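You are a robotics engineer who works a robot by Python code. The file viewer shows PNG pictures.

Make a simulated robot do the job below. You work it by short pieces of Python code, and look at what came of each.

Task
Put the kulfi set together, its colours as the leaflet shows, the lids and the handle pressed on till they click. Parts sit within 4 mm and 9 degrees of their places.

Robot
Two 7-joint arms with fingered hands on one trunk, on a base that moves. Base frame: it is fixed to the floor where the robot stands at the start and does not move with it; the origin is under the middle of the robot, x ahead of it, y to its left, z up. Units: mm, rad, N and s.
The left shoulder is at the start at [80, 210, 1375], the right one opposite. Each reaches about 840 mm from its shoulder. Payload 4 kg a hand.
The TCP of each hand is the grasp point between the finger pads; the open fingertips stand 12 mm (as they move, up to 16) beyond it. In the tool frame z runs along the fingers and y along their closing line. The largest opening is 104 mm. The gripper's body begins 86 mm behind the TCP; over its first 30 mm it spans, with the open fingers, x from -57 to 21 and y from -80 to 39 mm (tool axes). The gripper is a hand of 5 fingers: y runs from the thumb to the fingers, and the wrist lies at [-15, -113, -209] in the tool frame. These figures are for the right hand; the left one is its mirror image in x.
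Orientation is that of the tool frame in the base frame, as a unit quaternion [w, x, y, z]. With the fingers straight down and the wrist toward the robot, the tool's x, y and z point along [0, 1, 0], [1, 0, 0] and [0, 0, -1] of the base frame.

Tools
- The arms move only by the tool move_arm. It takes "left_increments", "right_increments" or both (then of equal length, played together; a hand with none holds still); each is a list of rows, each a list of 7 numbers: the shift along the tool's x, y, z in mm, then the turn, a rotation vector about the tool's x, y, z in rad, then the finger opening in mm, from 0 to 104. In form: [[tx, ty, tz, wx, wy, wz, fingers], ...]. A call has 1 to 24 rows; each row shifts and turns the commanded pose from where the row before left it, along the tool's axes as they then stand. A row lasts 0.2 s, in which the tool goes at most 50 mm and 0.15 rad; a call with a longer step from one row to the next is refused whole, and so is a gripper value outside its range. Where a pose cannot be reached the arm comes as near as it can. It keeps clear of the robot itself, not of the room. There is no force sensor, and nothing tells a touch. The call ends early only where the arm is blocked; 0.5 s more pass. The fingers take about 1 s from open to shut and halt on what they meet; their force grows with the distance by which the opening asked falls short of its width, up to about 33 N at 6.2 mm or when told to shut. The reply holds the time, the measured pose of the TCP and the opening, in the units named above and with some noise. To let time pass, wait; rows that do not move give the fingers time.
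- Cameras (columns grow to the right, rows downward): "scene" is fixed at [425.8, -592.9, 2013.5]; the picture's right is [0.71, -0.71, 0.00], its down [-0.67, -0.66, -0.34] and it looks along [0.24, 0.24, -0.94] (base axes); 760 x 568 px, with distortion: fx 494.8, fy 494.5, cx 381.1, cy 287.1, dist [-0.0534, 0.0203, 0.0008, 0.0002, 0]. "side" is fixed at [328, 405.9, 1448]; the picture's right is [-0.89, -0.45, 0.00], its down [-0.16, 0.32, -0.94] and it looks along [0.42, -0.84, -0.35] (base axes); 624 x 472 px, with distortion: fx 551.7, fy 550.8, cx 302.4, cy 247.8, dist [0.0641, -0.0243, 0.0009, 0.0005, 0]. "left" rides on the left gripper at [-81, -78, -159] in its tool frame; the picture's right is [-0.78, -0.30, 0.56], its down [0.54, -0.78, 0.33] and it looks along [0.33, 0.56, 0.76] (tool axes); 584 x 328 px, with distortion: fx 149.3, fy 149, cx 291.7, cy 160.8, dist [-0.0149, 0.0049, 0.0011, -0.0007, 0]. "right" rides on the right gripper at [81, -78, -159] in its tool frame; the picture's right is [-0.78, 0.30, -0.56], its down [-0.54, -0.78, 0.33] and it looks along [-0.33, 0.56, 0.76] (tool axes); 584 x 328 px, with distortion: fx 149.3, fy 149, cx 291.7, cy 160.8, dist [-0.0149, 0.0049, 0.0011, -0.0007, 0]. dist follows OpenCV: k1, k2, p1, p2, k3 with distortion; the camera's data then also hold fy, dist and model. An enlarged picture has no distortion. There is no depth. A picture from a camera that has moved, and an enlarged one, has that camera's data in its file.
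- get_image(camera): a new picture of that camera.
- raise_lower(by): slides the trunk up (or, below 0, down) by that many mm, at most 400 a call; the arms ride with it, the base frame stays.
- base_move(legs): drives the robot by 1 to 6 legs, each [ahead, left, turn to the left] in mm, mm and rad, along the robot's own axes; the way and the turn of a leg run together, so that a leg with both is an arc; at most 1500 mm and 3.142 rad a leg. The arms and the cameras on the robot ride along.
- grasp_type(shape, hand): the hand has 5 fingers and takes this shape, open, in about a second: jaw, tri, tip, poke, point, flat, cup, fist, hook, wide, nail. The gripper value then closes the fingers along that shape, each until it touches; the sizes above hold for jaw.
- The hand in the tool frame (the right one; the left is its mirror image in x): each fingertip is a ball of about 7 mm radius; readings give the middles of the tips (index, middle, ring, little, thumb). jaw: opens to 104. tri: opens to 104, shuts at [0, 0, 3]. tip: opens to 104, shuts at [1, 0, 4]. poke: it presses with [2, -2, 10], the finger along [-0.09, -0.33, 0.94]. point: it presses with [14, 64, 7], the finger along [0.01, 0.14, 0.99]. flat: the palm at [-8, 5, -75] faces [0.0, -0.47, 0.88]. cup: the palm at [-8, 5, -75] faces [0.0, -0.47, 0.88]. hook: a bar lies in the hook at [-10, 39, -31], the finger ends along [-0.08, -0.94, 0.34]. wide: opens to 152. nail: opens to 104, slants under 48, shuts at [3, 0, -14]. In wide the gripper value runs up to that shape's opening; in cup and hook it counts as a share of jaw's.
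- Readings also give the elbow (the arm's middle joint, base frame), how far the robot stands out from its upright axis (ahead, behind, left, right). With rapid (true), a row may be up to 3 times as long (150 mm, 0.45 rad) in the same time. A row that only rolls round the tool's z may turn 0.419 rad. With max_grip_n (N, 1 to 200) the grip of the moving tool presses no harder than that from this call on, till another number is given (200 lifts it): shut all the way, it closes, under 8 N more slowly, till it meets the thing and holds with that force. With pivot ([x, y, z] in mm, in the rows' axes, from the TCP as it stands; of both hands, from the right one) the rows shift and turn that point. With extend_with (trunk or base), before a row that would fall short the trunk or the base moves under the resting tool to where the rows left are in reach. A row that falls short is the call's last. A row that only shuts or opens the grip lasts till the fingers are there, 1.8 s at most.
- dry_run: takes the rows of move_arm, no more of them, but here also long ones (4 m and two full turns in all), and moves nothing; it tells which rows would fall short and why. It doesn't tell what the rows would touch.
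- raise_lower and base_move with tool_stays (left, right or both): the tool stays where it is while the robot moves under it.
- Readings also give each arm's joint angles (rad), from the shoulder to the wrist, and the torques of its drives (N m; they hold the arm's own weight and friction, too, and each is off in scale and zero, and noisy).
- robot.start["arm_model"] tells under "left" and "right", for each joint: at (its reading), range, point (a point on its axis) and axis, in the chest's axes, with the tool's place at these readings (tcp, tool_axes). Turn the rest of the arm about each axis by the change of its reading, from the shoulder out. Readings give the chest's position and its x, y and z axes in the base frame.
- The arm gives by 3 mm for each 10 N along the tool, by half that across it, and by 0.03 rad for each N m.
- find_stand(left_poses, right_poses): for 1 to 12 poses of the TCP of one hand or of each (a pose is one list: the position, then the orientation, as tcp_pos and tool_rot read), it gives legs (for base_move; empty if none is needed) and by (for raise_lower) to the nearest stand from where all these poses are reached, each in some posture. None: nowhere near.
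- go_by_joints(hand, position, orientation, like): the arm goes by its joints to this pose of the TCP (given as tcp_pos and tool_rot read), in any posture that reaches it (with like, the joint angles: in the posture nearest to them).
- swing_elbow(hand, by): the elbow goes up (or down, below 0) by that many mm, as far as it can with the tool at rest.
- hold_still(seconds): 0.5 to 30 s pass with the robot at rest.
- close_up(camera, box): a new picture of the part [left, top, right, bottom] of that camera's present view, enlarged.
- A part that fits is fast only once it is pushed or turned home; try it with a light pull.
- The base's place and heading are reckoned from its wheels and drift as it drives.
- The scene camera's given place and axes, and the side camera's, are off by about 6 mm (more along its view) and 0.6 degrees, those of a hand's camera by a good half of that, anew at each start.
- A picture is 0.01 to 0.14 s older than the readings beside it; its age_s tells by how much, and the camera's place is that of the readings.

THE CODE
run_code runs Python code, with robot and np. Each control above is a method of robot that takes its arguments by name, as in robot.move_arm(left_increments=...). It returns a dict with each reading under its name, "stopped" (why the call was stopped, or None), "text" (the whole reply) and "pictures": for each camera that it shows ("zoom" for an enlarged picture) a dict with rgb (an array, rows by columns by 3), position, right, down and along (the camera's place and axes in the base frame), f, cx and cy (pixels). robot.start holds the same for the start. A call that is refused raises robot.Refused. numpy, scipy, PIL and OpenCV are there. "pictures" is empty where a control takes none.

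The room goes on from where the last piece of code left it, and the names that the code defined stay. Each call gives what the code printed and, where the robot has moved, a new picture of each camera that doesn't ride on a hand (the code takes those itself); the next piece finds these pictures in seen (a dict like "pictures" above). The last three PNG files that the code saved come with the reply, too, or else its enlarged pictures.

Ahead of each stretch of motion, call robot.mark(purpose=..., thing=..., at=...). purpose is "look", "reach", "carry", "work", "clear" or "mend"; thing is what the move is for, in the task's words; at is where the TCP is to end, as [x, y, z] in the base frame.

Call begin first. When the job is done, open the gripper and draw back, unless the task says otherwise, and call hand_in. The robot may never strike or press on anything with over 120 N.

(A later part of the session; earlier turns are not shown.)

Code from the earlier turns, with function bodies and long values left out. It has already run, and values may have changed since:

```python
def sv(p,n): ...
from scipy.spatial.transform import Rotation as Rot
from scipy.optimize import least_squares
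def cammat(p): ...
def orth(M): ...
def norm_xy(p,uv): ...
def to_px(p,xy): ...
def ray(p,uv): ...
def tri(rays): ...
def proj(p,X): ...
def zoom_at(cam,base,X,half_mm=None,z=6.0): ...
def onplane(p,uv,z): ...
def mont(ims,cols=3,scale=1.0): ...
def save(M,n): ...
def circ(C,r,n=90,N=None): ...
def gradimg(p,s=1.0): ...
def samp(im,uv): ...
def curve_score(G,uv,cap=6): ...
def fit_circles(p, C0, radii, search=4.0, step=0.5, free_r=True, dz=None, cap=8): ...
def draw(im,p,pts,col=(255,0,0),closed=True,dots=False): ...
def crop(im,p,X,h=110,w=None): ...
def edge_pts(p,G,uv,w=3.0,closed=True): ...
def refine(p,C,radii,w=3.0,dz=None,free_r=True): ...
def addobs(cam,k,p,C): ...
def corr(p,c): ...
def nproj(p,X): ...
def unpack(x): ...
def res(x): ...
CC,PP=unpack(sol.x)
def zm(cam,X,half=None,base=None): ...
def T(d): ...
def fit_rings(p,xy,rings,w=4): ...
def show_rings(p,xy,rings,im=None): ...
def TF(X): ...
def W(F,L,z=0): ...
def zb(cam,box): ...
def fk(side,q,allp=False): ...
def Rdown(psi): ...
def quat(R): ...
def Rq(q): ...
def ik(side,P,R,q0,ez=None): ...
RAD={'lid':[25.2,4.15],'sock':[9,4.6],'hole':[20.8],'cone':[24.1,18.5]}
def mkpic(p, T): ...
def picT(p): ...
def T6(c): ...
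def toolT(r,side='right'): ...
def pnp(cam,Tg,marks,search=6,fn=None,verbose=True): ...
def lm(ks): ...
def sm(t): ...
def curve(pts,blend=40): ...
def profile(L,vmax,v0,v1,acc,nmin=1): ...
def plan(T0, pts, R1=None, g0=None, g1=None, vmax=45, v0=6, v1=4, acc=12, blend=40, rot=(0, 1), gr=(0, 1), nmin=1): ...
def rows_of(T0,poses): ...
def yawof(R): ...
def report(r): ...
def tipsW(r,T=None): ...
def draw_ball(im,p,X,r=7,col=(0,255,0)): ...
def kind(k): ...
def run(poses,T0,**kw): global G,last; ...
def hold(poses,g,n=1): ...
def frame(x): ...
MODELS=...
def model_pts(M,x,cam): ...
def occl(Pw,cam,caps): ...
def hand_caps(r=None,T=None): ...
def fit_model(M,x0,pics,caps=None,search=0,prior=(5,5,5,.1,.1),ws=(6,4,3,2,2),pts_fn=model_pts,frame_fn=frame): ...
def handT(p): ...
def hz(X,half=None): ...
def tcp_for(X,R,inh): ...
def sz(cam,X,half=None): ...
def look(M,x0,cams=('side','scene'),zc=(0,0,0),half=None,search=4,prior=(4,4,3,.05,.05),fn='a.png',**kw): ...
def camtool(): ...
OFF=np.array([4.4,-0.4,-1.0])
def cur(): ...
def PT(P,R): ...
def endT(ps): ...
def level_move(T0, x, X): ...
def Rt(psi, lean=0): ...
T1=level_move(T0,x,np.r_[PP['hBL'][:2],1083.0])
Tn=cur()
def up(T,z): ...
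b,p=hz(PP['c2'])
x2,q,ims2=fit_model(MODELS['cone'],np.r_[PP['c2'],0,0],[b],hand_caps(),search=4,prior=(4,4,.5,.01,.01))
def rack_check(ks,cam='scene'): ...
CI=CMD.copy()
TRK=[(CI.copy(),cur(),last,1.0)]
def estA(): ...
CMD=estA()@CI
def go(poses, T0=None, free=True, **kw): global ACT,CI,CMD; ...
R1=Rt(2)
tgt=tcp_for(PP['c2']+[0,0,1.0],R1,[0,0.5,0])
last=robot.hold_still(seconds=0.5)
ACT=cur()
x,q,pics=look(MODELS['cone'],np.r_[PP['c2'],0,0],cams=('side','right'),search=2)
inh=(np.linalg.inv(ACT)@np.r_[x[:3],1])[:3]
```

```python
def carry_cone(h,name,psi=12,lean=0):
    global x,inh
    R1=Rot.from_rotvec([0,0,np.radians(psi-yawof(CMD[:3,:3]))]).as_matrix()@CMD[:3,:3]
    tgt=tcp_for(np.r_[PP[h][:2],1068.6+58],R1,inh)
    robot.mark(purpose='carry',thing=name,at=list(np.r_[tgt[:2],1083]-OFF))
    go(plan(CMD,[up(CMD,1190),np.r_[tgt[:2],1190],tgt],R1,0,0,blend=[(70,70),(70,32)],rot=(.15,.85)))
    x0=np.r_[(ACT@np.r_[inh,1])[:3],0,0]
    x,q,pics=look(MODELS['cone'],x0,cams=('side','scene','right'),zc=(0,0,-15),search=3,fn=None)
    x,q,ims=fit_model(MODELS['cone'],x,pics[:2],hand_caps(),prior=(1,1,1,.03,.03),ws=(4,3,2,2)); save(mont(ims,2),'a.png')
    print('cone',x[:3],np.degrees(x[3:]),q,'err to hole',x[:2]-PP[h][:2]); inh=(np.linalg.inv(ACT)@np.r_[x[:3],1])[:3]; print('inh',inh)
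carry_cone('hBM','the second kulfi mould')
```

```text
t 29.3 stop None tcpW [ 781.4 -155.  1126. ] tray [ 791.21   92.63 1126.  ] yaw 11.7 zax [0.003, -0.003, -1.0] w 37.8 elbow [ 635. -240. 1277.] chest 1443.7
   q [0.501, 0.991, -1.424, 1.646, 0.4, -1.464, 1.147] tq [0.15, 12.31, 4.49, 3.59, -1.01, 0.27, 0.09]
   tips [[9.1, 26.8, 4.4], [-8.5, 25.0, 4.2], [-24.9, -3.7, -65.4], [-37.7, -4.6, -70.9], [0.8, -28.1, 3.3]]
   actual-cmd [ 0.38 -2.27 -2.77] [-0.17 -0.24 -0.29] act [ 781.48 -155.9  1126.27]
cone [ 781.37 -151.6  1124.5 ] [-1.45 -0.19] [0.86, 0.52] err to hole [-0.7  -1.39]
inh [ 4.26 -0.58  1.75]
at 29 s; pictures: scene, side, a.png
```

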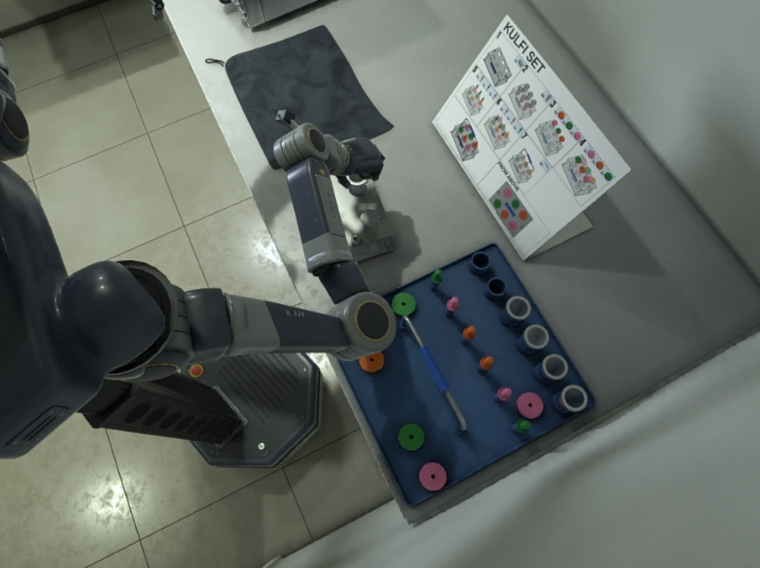

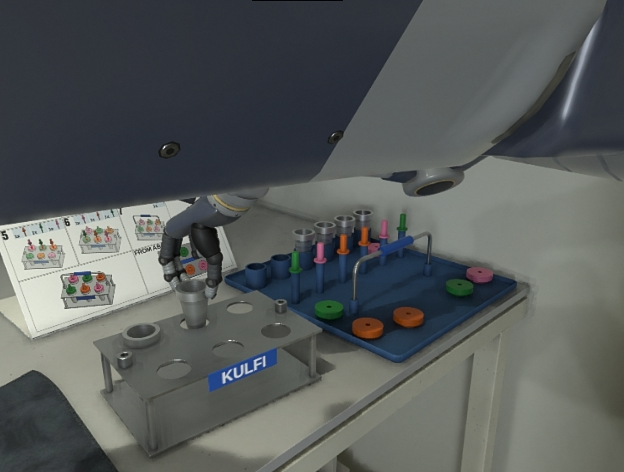

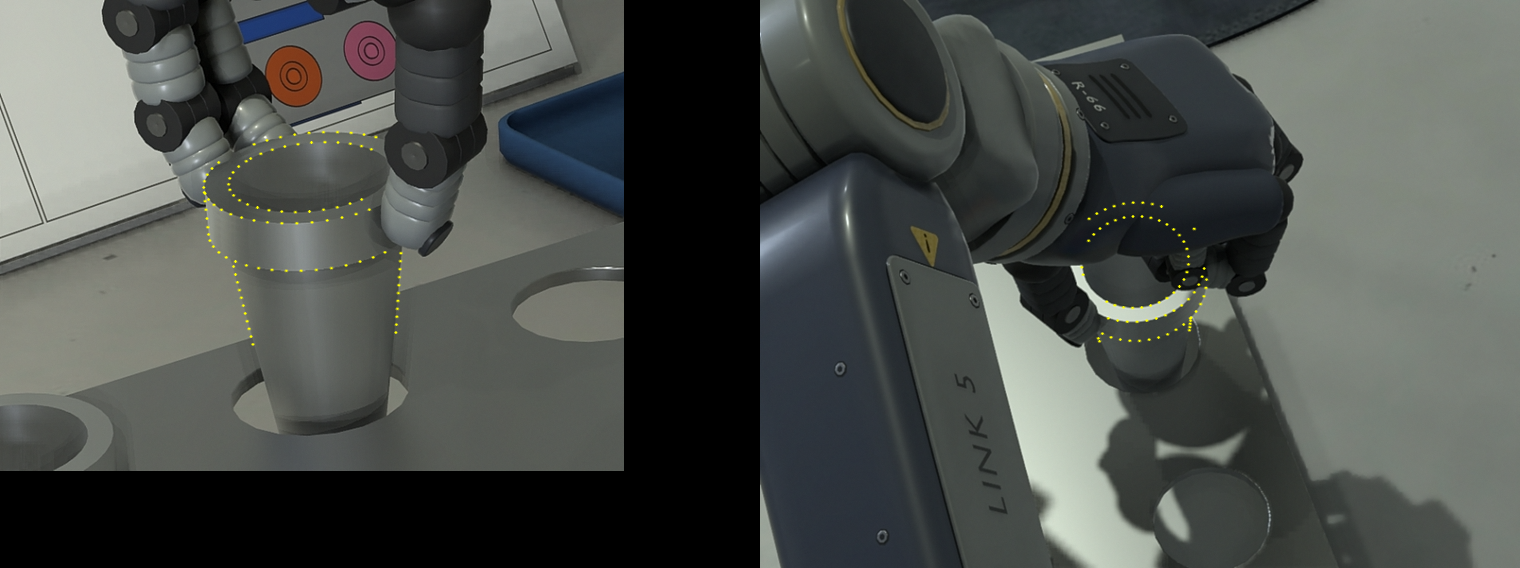

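```python
def place_cone(h,name):
    zt_=max(1081.3,1083.6-inh[2])
    T1=level_move(ACT,x,np.r_[PP[h][:2],zt_])
    ps=plan(ACT,[T1[:3,3]+[0,0,22],T1[:3,3]],T1[:3,:3],0,0,v0=8,v1=2,acc=8,rot=(0,.6),blend=10)
    go(ps+[(T1[:3,3],T1[:3,:3],62)],T0=ACT,free=False)
    robot.mark(purpose='clear',thing=name,at=list(up(CMD,1140)-OFF))
def reach_cone(c,name,psi,lean=0):
    global R1,tgt
    R1=Rt(psi,lean); tgt=PP[c]+[0,0,0.5]-R1[:,1]*0.3
    robot.mark(purpose='reach',thing=name,at=list(tgt-OFF))
    hv=tgt+[0,0,14]
    go(plan(CMD,[up(CMD,1150),np.r_[hv[:2],1150],hv],R1,62,66,blend=[(50,80),(80,40)],rot=(.1,.85)))
def grip_cone(c):
    global x,inh
    ps=plan(ACT,[tgt],R1,66,56,v0=5,v1=3,acc=5)
    go(hold(ps,0,4),T0=ACT)
    x,q,pics=look(MODELS['cone'],np.r_[PP[c],0,0],cams=('side','right'),search=2,fn='b.png'); print(x[:3]-PP[c],np.degrees(x[3:]),q); inh=(np.linalg.inv(ACT)@np.r_[x[:3],1])[:3]; print('inh',inh)
place_cone('hBM','the second kulfi mould')
reach_cone('c3','the third kulfi mould',0)
print('hover err',ACT[:3,3]-tgt)
if np.linalg.norm((ACT[:3,3]-tgt)[:2])<6: grip_cone('c3')
x_,q,pics=look(MODELS['cone'],np.r_[PP['hBM'][:2],1080.8,0,0],search=2); print(x_[:3],np.degrees(x_[3:]),q,'err to hole',x_[:2]-PP['hBM'][:2])
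```

```text
t 31.6 stop None tcpW [ 782.1 -153.4 1086.3] tray [ 791.39   94.36 1086.3 ] yaw 11.7 zax [-0.0, 0.021, -1.0] w 62.2 elbow [ 625. -243. 1258.] chest 1443.9
   q [0.527, 0.92, -1.487, 1.588, 0.34, -1.351, 1.168] tq [0.15, 12.1, 4.22, 3.91, -0.98, 0.16, 0.04]
   tips [[9.3, 37.9, 4.0], [-7.8, 39.4, 4.4], [-25.1, -6.5, -56.3], [-36.7, -8.1, -62.5], [-0.7, -38.6, 2.6]]
   actual-cmd [-0.06 -0.25  1.26] [-0.1 -0.3 -0.2] act [ 782.   -153.31 1085.62]
t 35.6 stop None tcpW [ 817.3 -571.9 1085.6] tray [ 953.49 -293.06 1085.6 ] yaw -0.1 zax [-0.001, 0.004, -1.0] w 65.2 elbow [ 546. -380. 1286.] chest 1443.0
   q [1.187, 1.045, -1.306, 1.133, 0.846, -0.93, 0.243] tq [0.24, 15.39, 4.2, 4.21, -0.42, 0.48, 0.12]
   tips [[9.6, 39.7, 4.0], [-7.8, 39.4, 4.4], [-24.8, -7.1, -54.8], [-37.0, -7.3, -61.9], [-0.1, -41.0, 3.1]]
   actual-cmd [-2.59 -1.25 -0.42] [ 0.14 -0.18 -0.04] act [ 817.29 -571.31 1085.81]
hover err [-2.59 -1.25 13.58]
t 38.3 stop None tcpW [ 820.7 -569.  1070.4] tray [ 955.83 -289.26 1070.4 ] yaw -0.1 zax [-0.007, -0.0, -1.0] w 37.0 elbow [ 548. -376. 1282.] chest 1443.0
   q [1.162, 1.03, -1.311, 1.096, 0.827, -0.906, 0.243] tq [0.16, 16.12, 4.31, 4.05, -0.35, 0.49, 0.06]
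   tips [[8.5, 25.8, 4.8], [-9.0, 27.0, 4.1], [-25.2, -7.1, -62.4], [-35.9, -7.1, -68.1], [-0.6, -29.2, 3.6]]
   actual-cmd [-0.57  0.87 -0.71] [-0.07  0.24 -0.01] act [ 820.75 -568.38 1071.69]
[-0.94  0.94  0.45] [0.05 0.29] [0.71, 0.82]
inh [-1.26 -1.2  -0.48]
[ 782.12 -149.36 1080.78] [0.08 0.15] [0.7, 0.78] err to hole [0.05 0.86]
at 38 s; pictures: scene, side, b.png, a.png
```

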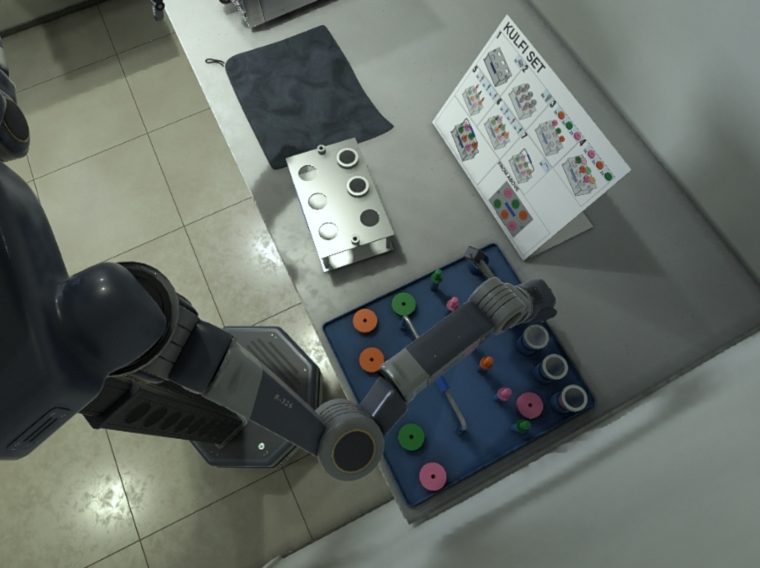

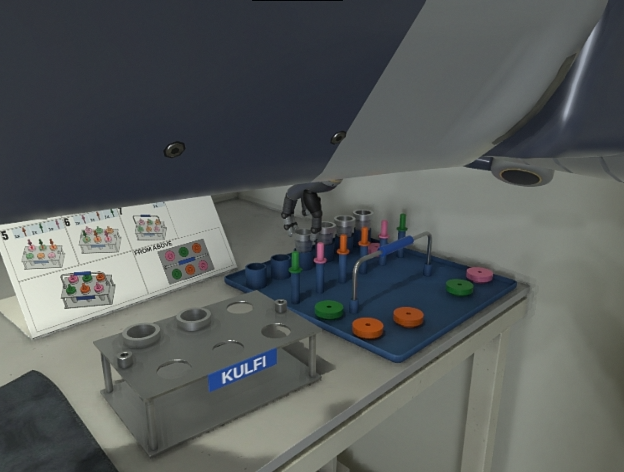

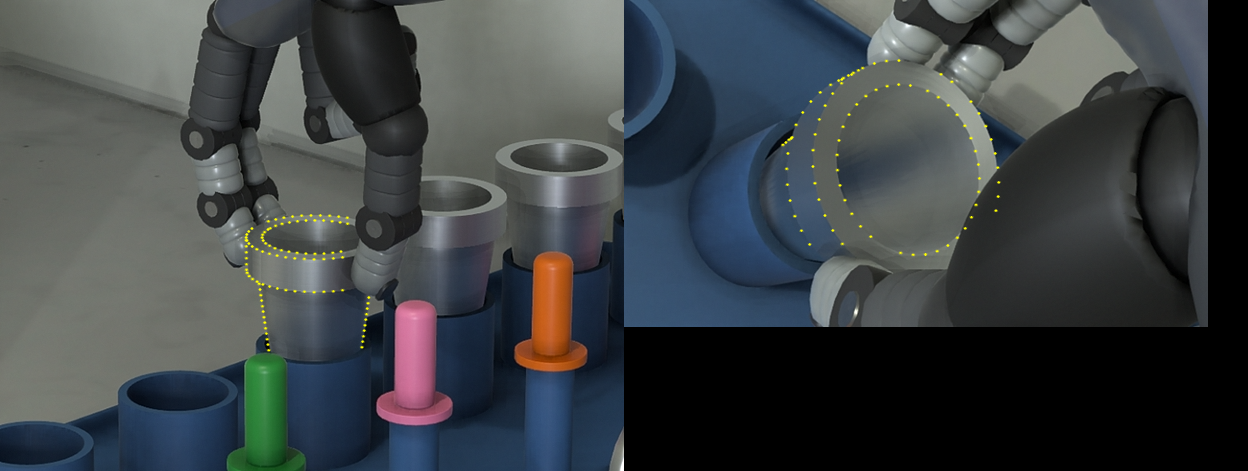

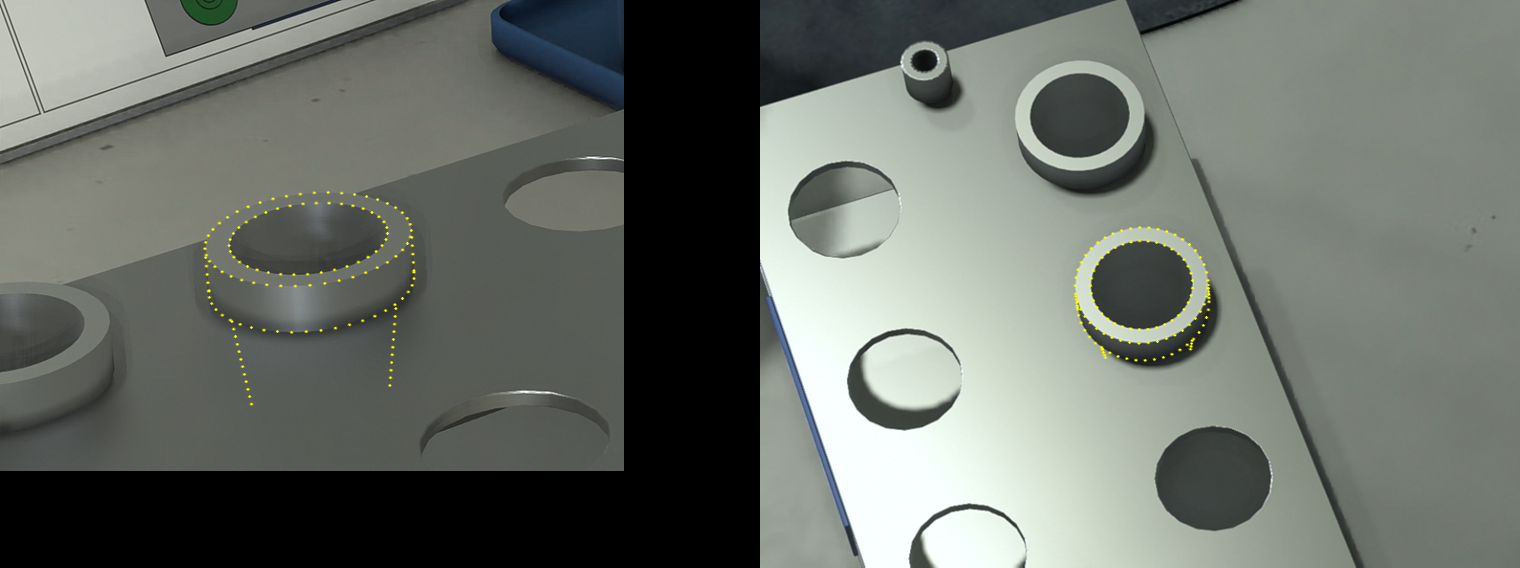

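```python
def check_cone(h):
    x_,q,pics=look(MODELS['cone'],np.r_[PP[h][:2],1080.8,0,0],search=2,fn=None); print('seated',h,x_[:3],np.degrees(x_[3:]),q,'err to hole',x_[:2]-PP[h][:2])
def cone_cycle(h,name,c,nname,psi,lean=0,psi_r=12):
    carry_cone(h,name,psi_r)
    assert np.linalg.norm(x[:2]-PP[h][:2])<5 and np.linalg.norm(x[3:])<.08
    place_cone(h,name)
    if c:
        reach_cone(c,nname,psi,lean); print('hover err',ACT[:3,3]-tgt)
        assert np.linalg.norm((ACT[:3,3]-tgt)[:2])<6
        grip_cone(c); check_cone(h)
cone_cycle('hBR','the third kulfi mould','c4','the fourth kulfi mould',-3)
```

```text
t 41.6 stop None tcpW [ 750.  -215.9 1125.7] tray [ 780.05   25.02 1125.7 ] yaw 12.1 zax [-0.006, -0.005, -1.0] w 37.8 elbow [ 610. -304. 1281.] chest 1444.1
   q [0.775, 0.997, -1.548, 1.826, 0.442, -1.431, 1.096] tq [0.32, 11.39, 4.37, 3.96, -0.93, 0.19, 0.01]
   tips [[8.5, 25.8, 4.8], [-7.9, 26.0, 4.4], [-24.3, -3.5, -64.8], [-36.9, -6.8, -71.1], [1.7, -29.2, 3.6]]
   actual-cmd [ 0.2   3.11 -0.56] [-0.21 -0.02  0.08] act [ 751.61 -214.85 1125.55]
cone [ 749.56 -216.58 1126.44] [ 0.65 -0.14] [0.82, 0.5] err to hole [-0.53  2.52]
inh [-1.93 -1.86 -0.87]
t 43.8 stop None tcpW [ 751.4 -218.7 1083.4] tray [ 782.24   22.79 1083.4 ] yaw 12.1 zax [-0.003, -0.011, -1.0] w 62.2 elbow [ 600. -305. 1264.] chest 1443.6
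   q [0.805, 0.937, -1.637, 1.758, 0.36, -1.328, 1.11] tq [0.25, 10.91, 4.05, 3.99, -0.97, 0.21, 0.02]
   tips [[8.9, 38.5, 4.6], [-8.6, 37.8, 4.0], [-25.5, -6.2, -56.5], [-37.1, -8.5, -63.5], [-0.6, -39.2, 3.2]]
   actual-cmd [ 0.94 -0.05  0.58] [ 0.06 -0.19  0.23] act [ 752.99 -219.56 1084.31]
t 47.3 stop None tcpW [ 800.5 -633.7 1085.9] tray [ 956.49 -357.04 1085.9 ] yaw -2.7 zax [0.0, 0.0, -1.0] w 65.5 elbow [ 538. -399. 1308.] chest 1443.6
   q [1.237, 1.115, -1.34, 1.005, 0.995, -0.864, 0.122] tq [0.35, 16.64, 4.13, 3.8, -0.33, 0.63, 0.08]
   tips [[8.7, 40.6, 3.8], [-7.9, 39.6, 3.0], [-25.1, -6.4, -56.5], [-36.5, -8.0, -61.9], [0.0, -40.7, 3.7]]
   actual-cmd [1.44 0.07 1.29] [ 0.02 -0.07  0.22] act [ 800.96 -632.79 1087.52]
hover err [ 1.44  0.07 15.29]
t 49.9 stop None tcpW [ 799.6 -633.7 1070.9] tray [ 955.64 -357.31 1070.9 ] yaw -3.3 zax [-0.001, 0.002, -1.0] w 38.1 elbow [ 541. -393. 1299.] chest 1443.6
   q [1.234, 1.087, -1.344, 0.986, 0.976, -0.836, 0.124] tq [0.17, 16.93, 4.11, 3.79, -0.19, 0.52, 0.03]
   tips [[9.0, 26.9, 4.5], [-9.5, 25.5, 3.6], [-25.0, -7.3, -61.3], [-35.9, -6.9, -68.6], [0.0, -29.0, 3.3]]
   actual-cmd [ 1.11 -0.46  0.63] [ 0.1  -0.17 -0.07] act [ 799.75 -633.39 1072.01]
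[0.71 1.29 0.29] [-1.58  0.12] [0.5, 0.92]
inh [ 1.87  0.09 -0.  ]
seated hBR [ 750.86 -219.82 1080.76] [0.15 0.21] [0.7, 0.83] err to hole [ 0.77 -0.73]
at 50 s; pictures: scene, side, a.png, b.png
```

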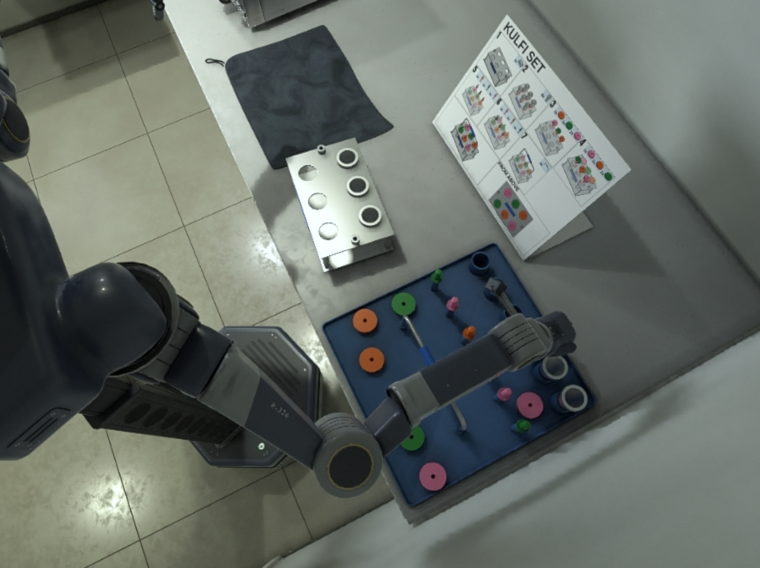

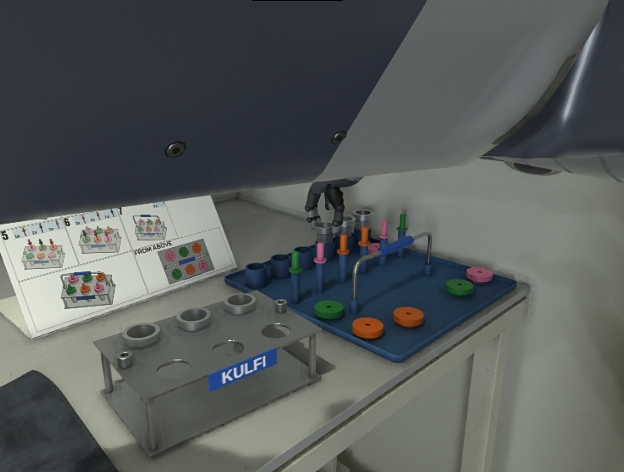

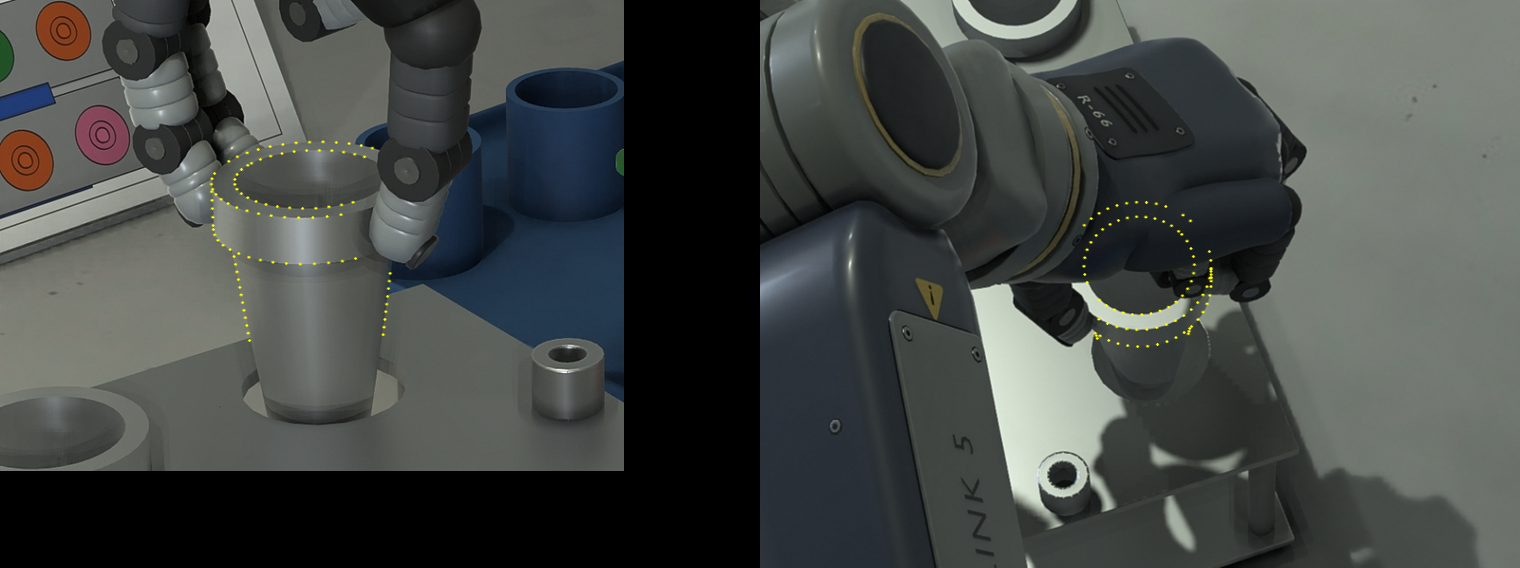

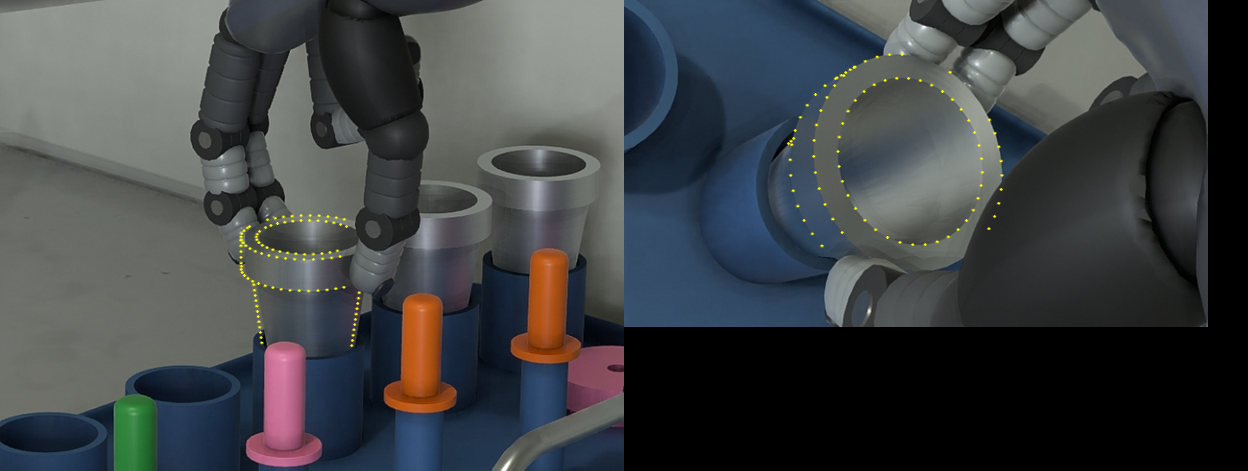

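```python
cone_cycle('hFL','the fourth kulfi mould','c5','the fifth kulfi mould',-6,psi_r=8)
```

```text
t 55.1 stop None tcpW [ 730.6  -45.6 1127. ] tray [ 709.25  181.12 1127.  ] yaw 8.2 zax [-0.001, 0.002, -1.0] w 37.9 elbow [ 663. -143. 1310.] chest 1442.0
   q [0.134, 1.115, -1.508, 1.588, 0.468, -1.635, 1.553] tq [0.1, 14.19, 4.43, 3.27, -1.09, -0.06, 0.02]
   tips [[9.0, 26.9, 4.5], [-9.5, 25.5, 3.6], [-24.7, -4.6, -65.1], [-37.4, -7.3, -70.7], [-0.9, -29.1, 3.8]]
   actual-cmd [ 0.07 -0.68  0.2 ] [ 0.13 -0.1   0.13] act [ 730.34  -44.96 1126.8 ]
cone [ 730.    -43.19 1127.92] [-0.3   0.37] [0.82, 0.69] err to hole [-0.67 -0.74]
inh [ 1.69 -0.63 -1.12]
t 57.4 stop None tcpW [ 730.6  -44.4 1084.5] tray [ 708.88  182.26 1084.5 ] yaw 8.2 zax [0.003, 0.005, -1.0] w 62.3 elbow [ 652. -149. 1291.] chest 1441.9
   q [0.145, 1.049, -1.581, 1.531, 0.398, -1.539, 1.592] tq [0.41, 13.04, 4.15, 3.41, -1.05, -0.06, 0.04]
   tips [[9.2, 38.4, 4.0], [-9.0, 38.1, 3.1], [-24.9, -5.5, -58.1], [-36.6, -8.4, -65.0], [-0.4, -38.6, 3.3]]
   actual-cmd [-1.22 -2.05  0.42] [0.02 0.   0.16] act [ 729.6   -45.84 1083.98]
t 62.6 stop None tcpW [ 780.1 -694.8 1085.4] tray [ 955.86 -421.45 1085.4 ] yaw -5.9 zax [0.001, 0.003, -1.0] w 65.8 elbow [ 545. -407. 1331.] chest 1444.2
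   q [1.267, 1.194, -1.412, 0.843, 1.196, -0.789, -0.012] tq [0.19, 17.39, 3.8, 3.13, -0.22, 0.59, 0.07]
   tips [[8.9, 40.3, 4.1], [-9.4, 39.8, 4.7], [-24.9, -7.3, -54.6], [-36.2, -8.2, -62.4], [-0.7, -40.7, 2.6]]
   actual-cmd [-0.07 -0.89  0.53] [ 0.13 -0.01 -0.01] act [ 779.24 -696.63 1086.76]
hover err [-0.07 -0.89 14.53]
t 65.2 stop None tcpW [ 778.2 -692.3 1071.1] tray [ 953.28 -419.65 1071.1 ] yaw -5.9 zax [0.001, 0.003, -1.0] w 38.6 elbow [ 540. -406. 1325.] chest 1444.2
   q [1.26, 1.168, -1.412, 0.822, 1.187, -0.764, -0.024] tq [0.31, 18.41, 4.17, 3.47, -0.16, 0.6, 0.06]
   tips [[9.1, 26.0, 4.1], [-9.8, 27.7, 3.3], [-25.3, -7.5, -62.6], [-35.6, -6.6, -67.7], [-0.4, -27.3, 3.0]]
   actual-cmd [-1.    2.44  0.67] [ 0.28  0.04 -0.09] act [ 778.35 -692.64 1072.5 ]
[-1.07  2.48  1.11] [-0.17  0.4 ] [0.61, 0.84]
inh [-0.62  0.45 -0.35]
seated hFL [ 730.58  -42.53 1080.77] [0.17 0.12] [0.72, 0.7] err to hole [-0.09 -0.08]
at 65 s; pictures: scene, side, a.png, b.png
```

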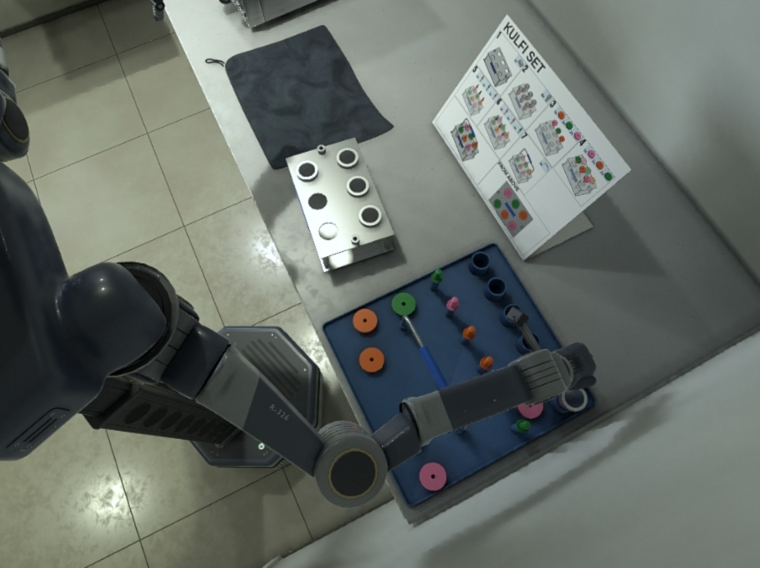

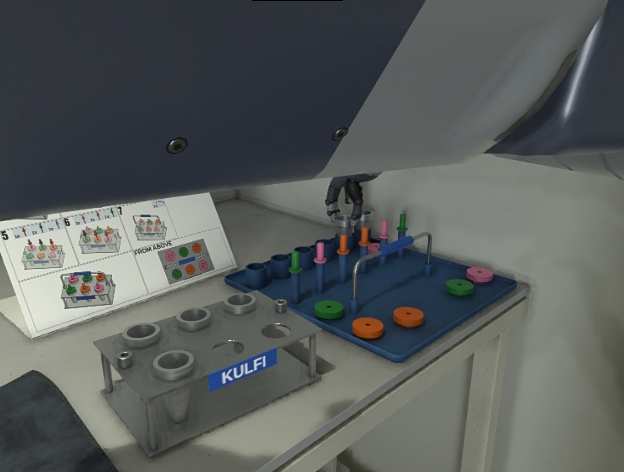

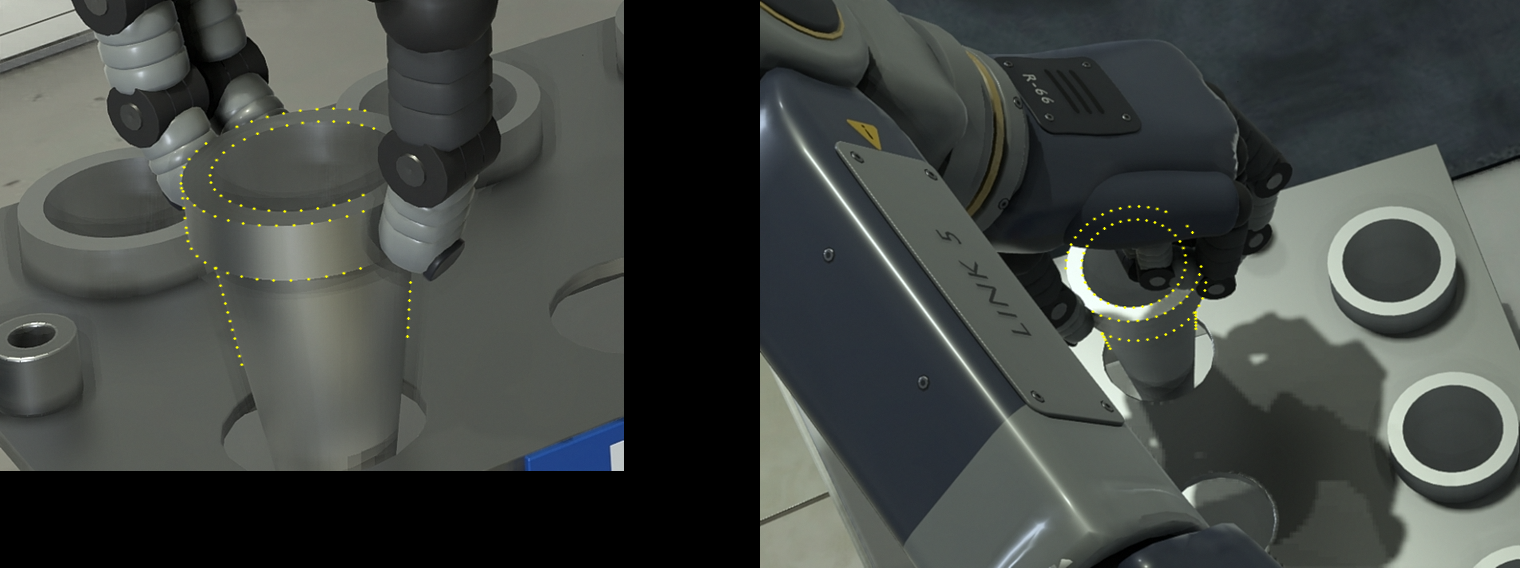

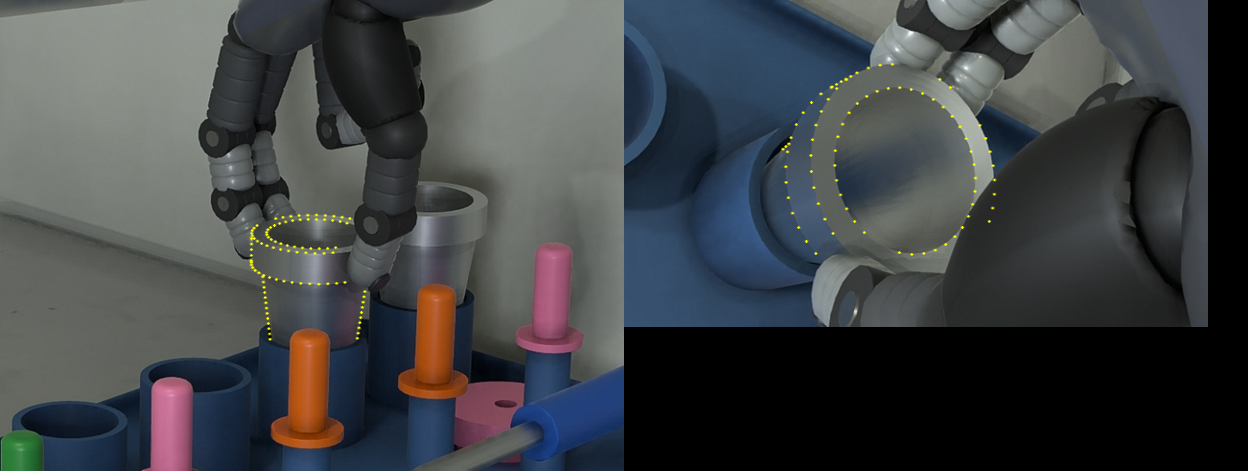

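```python
cone_cycle('hFM','the fifth kulfi mould','c6','the sixth kulfi mould',-10,lean=6,psi_r=12)
```

```text
t 70.4 stop None tcpW [ 696.9 -111.4 1126.2] tray [ 697.4   108.15 1126.2 ] yaw 12.1 zax [-0.001, 0.001, -1.0] w 37.8 elbow [ 666. -219. 1326.] chest 1442.6
   q [0.421, 1.155, -1.688, 1.866, 0.494, -1.58, 1.566] tq [0.05, 11.61, 4.45, 3.42, -1.13, -0.02, 0.08]
   tips [[9.1, 26.0, 4.1], [-9.8, 27.7, 3.3], [-26.0, -3.8, -64.7], [-37.0, -4.8, -71.4], [-0.6, -27.6, 2.7]]
   actual-cmd [-1.24 -0.93  1.37] [ 0.24 -0.07  0.08] act [ 697.06 -111.59 1127.62]
cone [ 698.02 -112.91 1126.46] [-0.05 -0.14] [0.9, 0.22] err to hole [-0.66 -1.59]
inh [-1.21  1.09  1.16]
t 72.7 stop None tcpW [ 699.2 -109.8 1081.3] tray [ 699.1   110.38 1081.3 ] yaw 12.0 zax [0.001, -0.001, -1.0] w 66.0 elbow [ 661. -223. 1307.] chest 1444.2
   q [0.424, 1.089, -1.78, 1.784, 0.403, -1.485, 1.597] tq [0.27, 10.68, 3.75, 3.26, -0.63, -0.13, 0.12]
   tips [[8.9, 39.3, 4.4], [-7.6, 43.0, 3.0], [-25.0, -5.8, -56.3], [-37.3, -6.4, -62.2], [-0.1, -40.4, 3.1]]
   actual-cmd [ 0.38 -0.03  1.32] [-0.03 -0.32 -0.06] act [ 698.74 -109.52 1084.2 ]
t 77.9 stop None tcpW [ 758.7 -757.7 1085.8] tray [ 954.82 -487.88 1085.8 ] yaw -9.8 zax [-0.054, -0.091, -0.994] w 65.0 elbow [ 555. -413. 1358.] chest 1444.7
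   q [1.241, 1.286, -1.569, 0.681, 1.304, -0.705, -0.044] tq [0.43, 19.07, 3.56, 2.36, -0.32, 0.53, 0.12]
   tips [[8.7, 40.2, 4.2], [-8.1, 40.9, 4.3], [-24.9, -6.7, -55.4], [-36.0, -8.1, -63.0], [-0.1, -40.4, 3.1]]
   actual-cmd [-0.02  1.78 -0.33] [0.01 0.24 0.27] act [ 758.95 -756.79 1085.9 ]
hover err [-0.02  1.78 13.67]
t 80.2 stop None tcpW [ 758.2 -758.8 1069.4] tray [ 954.68 -489.08 1069.4 ] yaw -10.4 zax [-0.045, -0.092, -0.995] w 37.8 elbow [ 552. -410. 1348.] chest 1444.7
   q [1.232, 1.255, -1.56, 0.649, 1.3, -0.672, -0.058] tq [0.12, 19.43, 3.63, 2.41, -0.25, 0.57, 0.01]
   tips [[9.4, 27.6, 4.0], [-10.0, 24.9, 3.4], [-24.9, -6.9, -60.4], [-34.9, -8.3, -67.1], [-1.2, -28.0, 3.2]]
   actual-cmd [-0.38  0.34 -0.75] [ 0.09 -0.25 -0.12] act [ 758.74 -759.64 1071.71]
[0.63 0.71 0.23] [-1.32 -0.28] [0.49, 0.95]
inh [ 1.95  0.22 -0.45]
seated hFM [ 699.55 -111.19 1080.83] [0.12 0.23] [0.76, 0.79] err to hole [0.87 0.13]
at 80 s; pictures: scene, side, a.png, b.png
```

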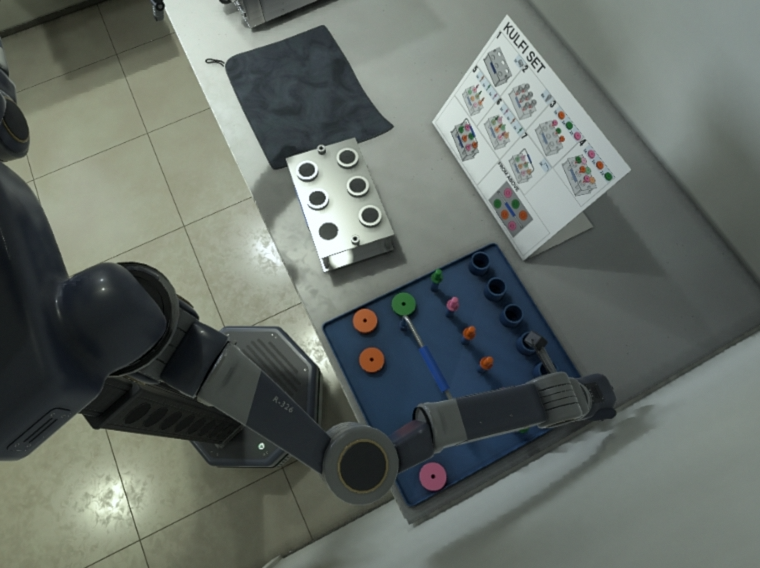

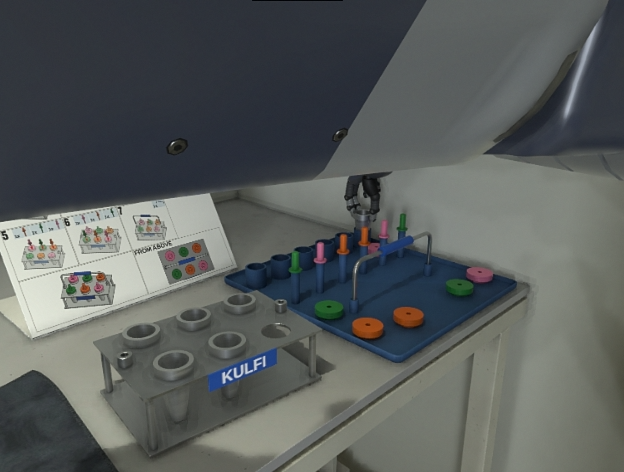

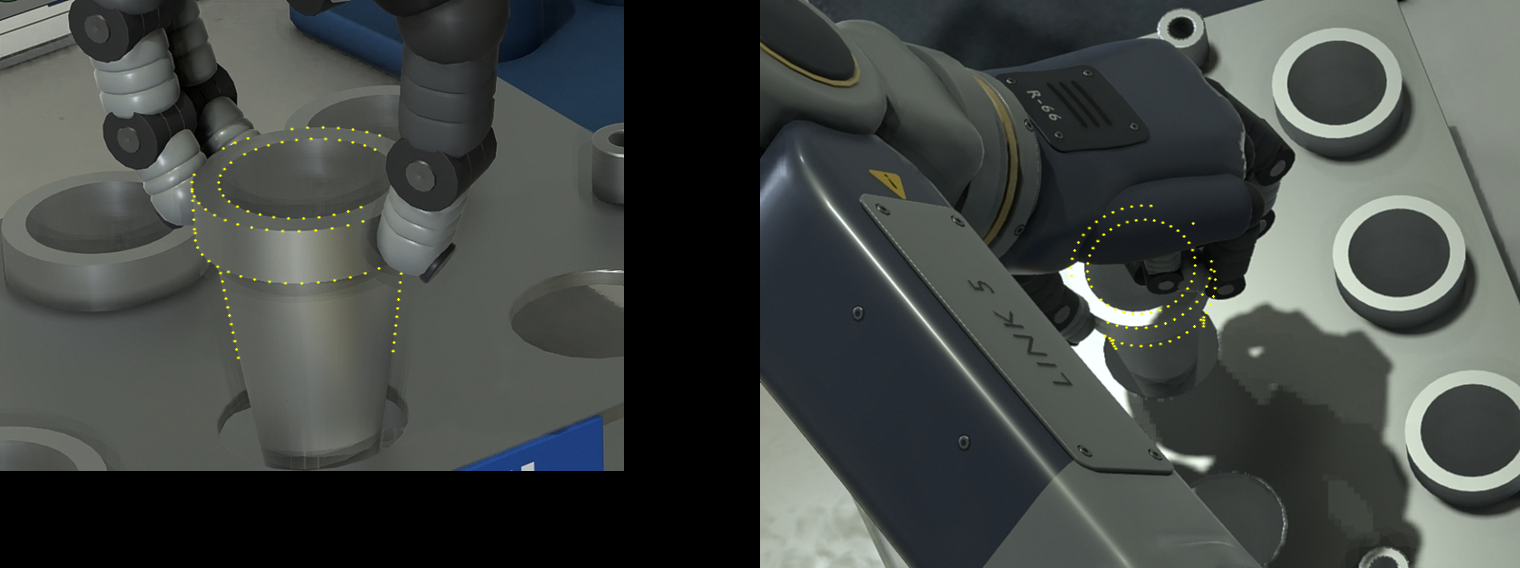

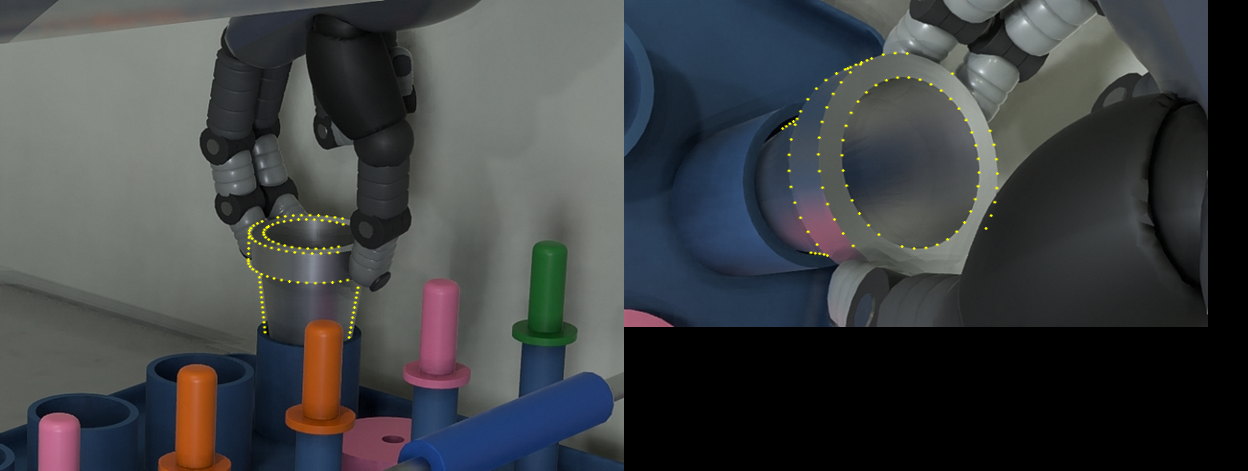

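```python
carry_cone('hFR','the sixth kulfi mould',12)
Th=ACT.copy(); ctr=(Th@np.r_[-15,0,-45,1])[:3]
ha=sz('side',ctr,75); hb=sz('scene',ctr,75); hc,_=hz(ctr,90)
save(mont([ha['rgb'],hb['rgb']],2),'b.png')
```

```text
t 84.7 stop None tcpW [ 668.2 -181.9 1125.7] tray [ 691.76   32.24 1125.7 ] yaw 12.0 zax [-0.012, -0.103, -0.995] w 37.6 elbow [ 665. -271. 1357.] chest 1444.4
   q [0.599, 1.264, -1.848, 2.033, 0.529, -1.595, 1.595] tq [0.31, 11.33, 4.27, 3.07, -1.03, -0.13, 0.05]
   tips [[9.4, 27.6, 4.0], [-9.7, 24.8, 3.4], [-25.2, -5.4, -64.7], [-36.7, -5.5, -70.9], [-0.1, -27.7, 3.6]]
   actual-cmd [ 1.47  1.41 -0.9 ] [-0.06  0.26 -0.12] act [ 667.61 -180.88 1125.45]
cone [ 668.19 -177.67 1126.43] [-2.42  0.21] [0.9, 0.54] err to hole [1.63 2.67]
inh [ 3.14  0.24 -1.3 ]
at 85 s; pictures: scene, side, a.png, b.png
```

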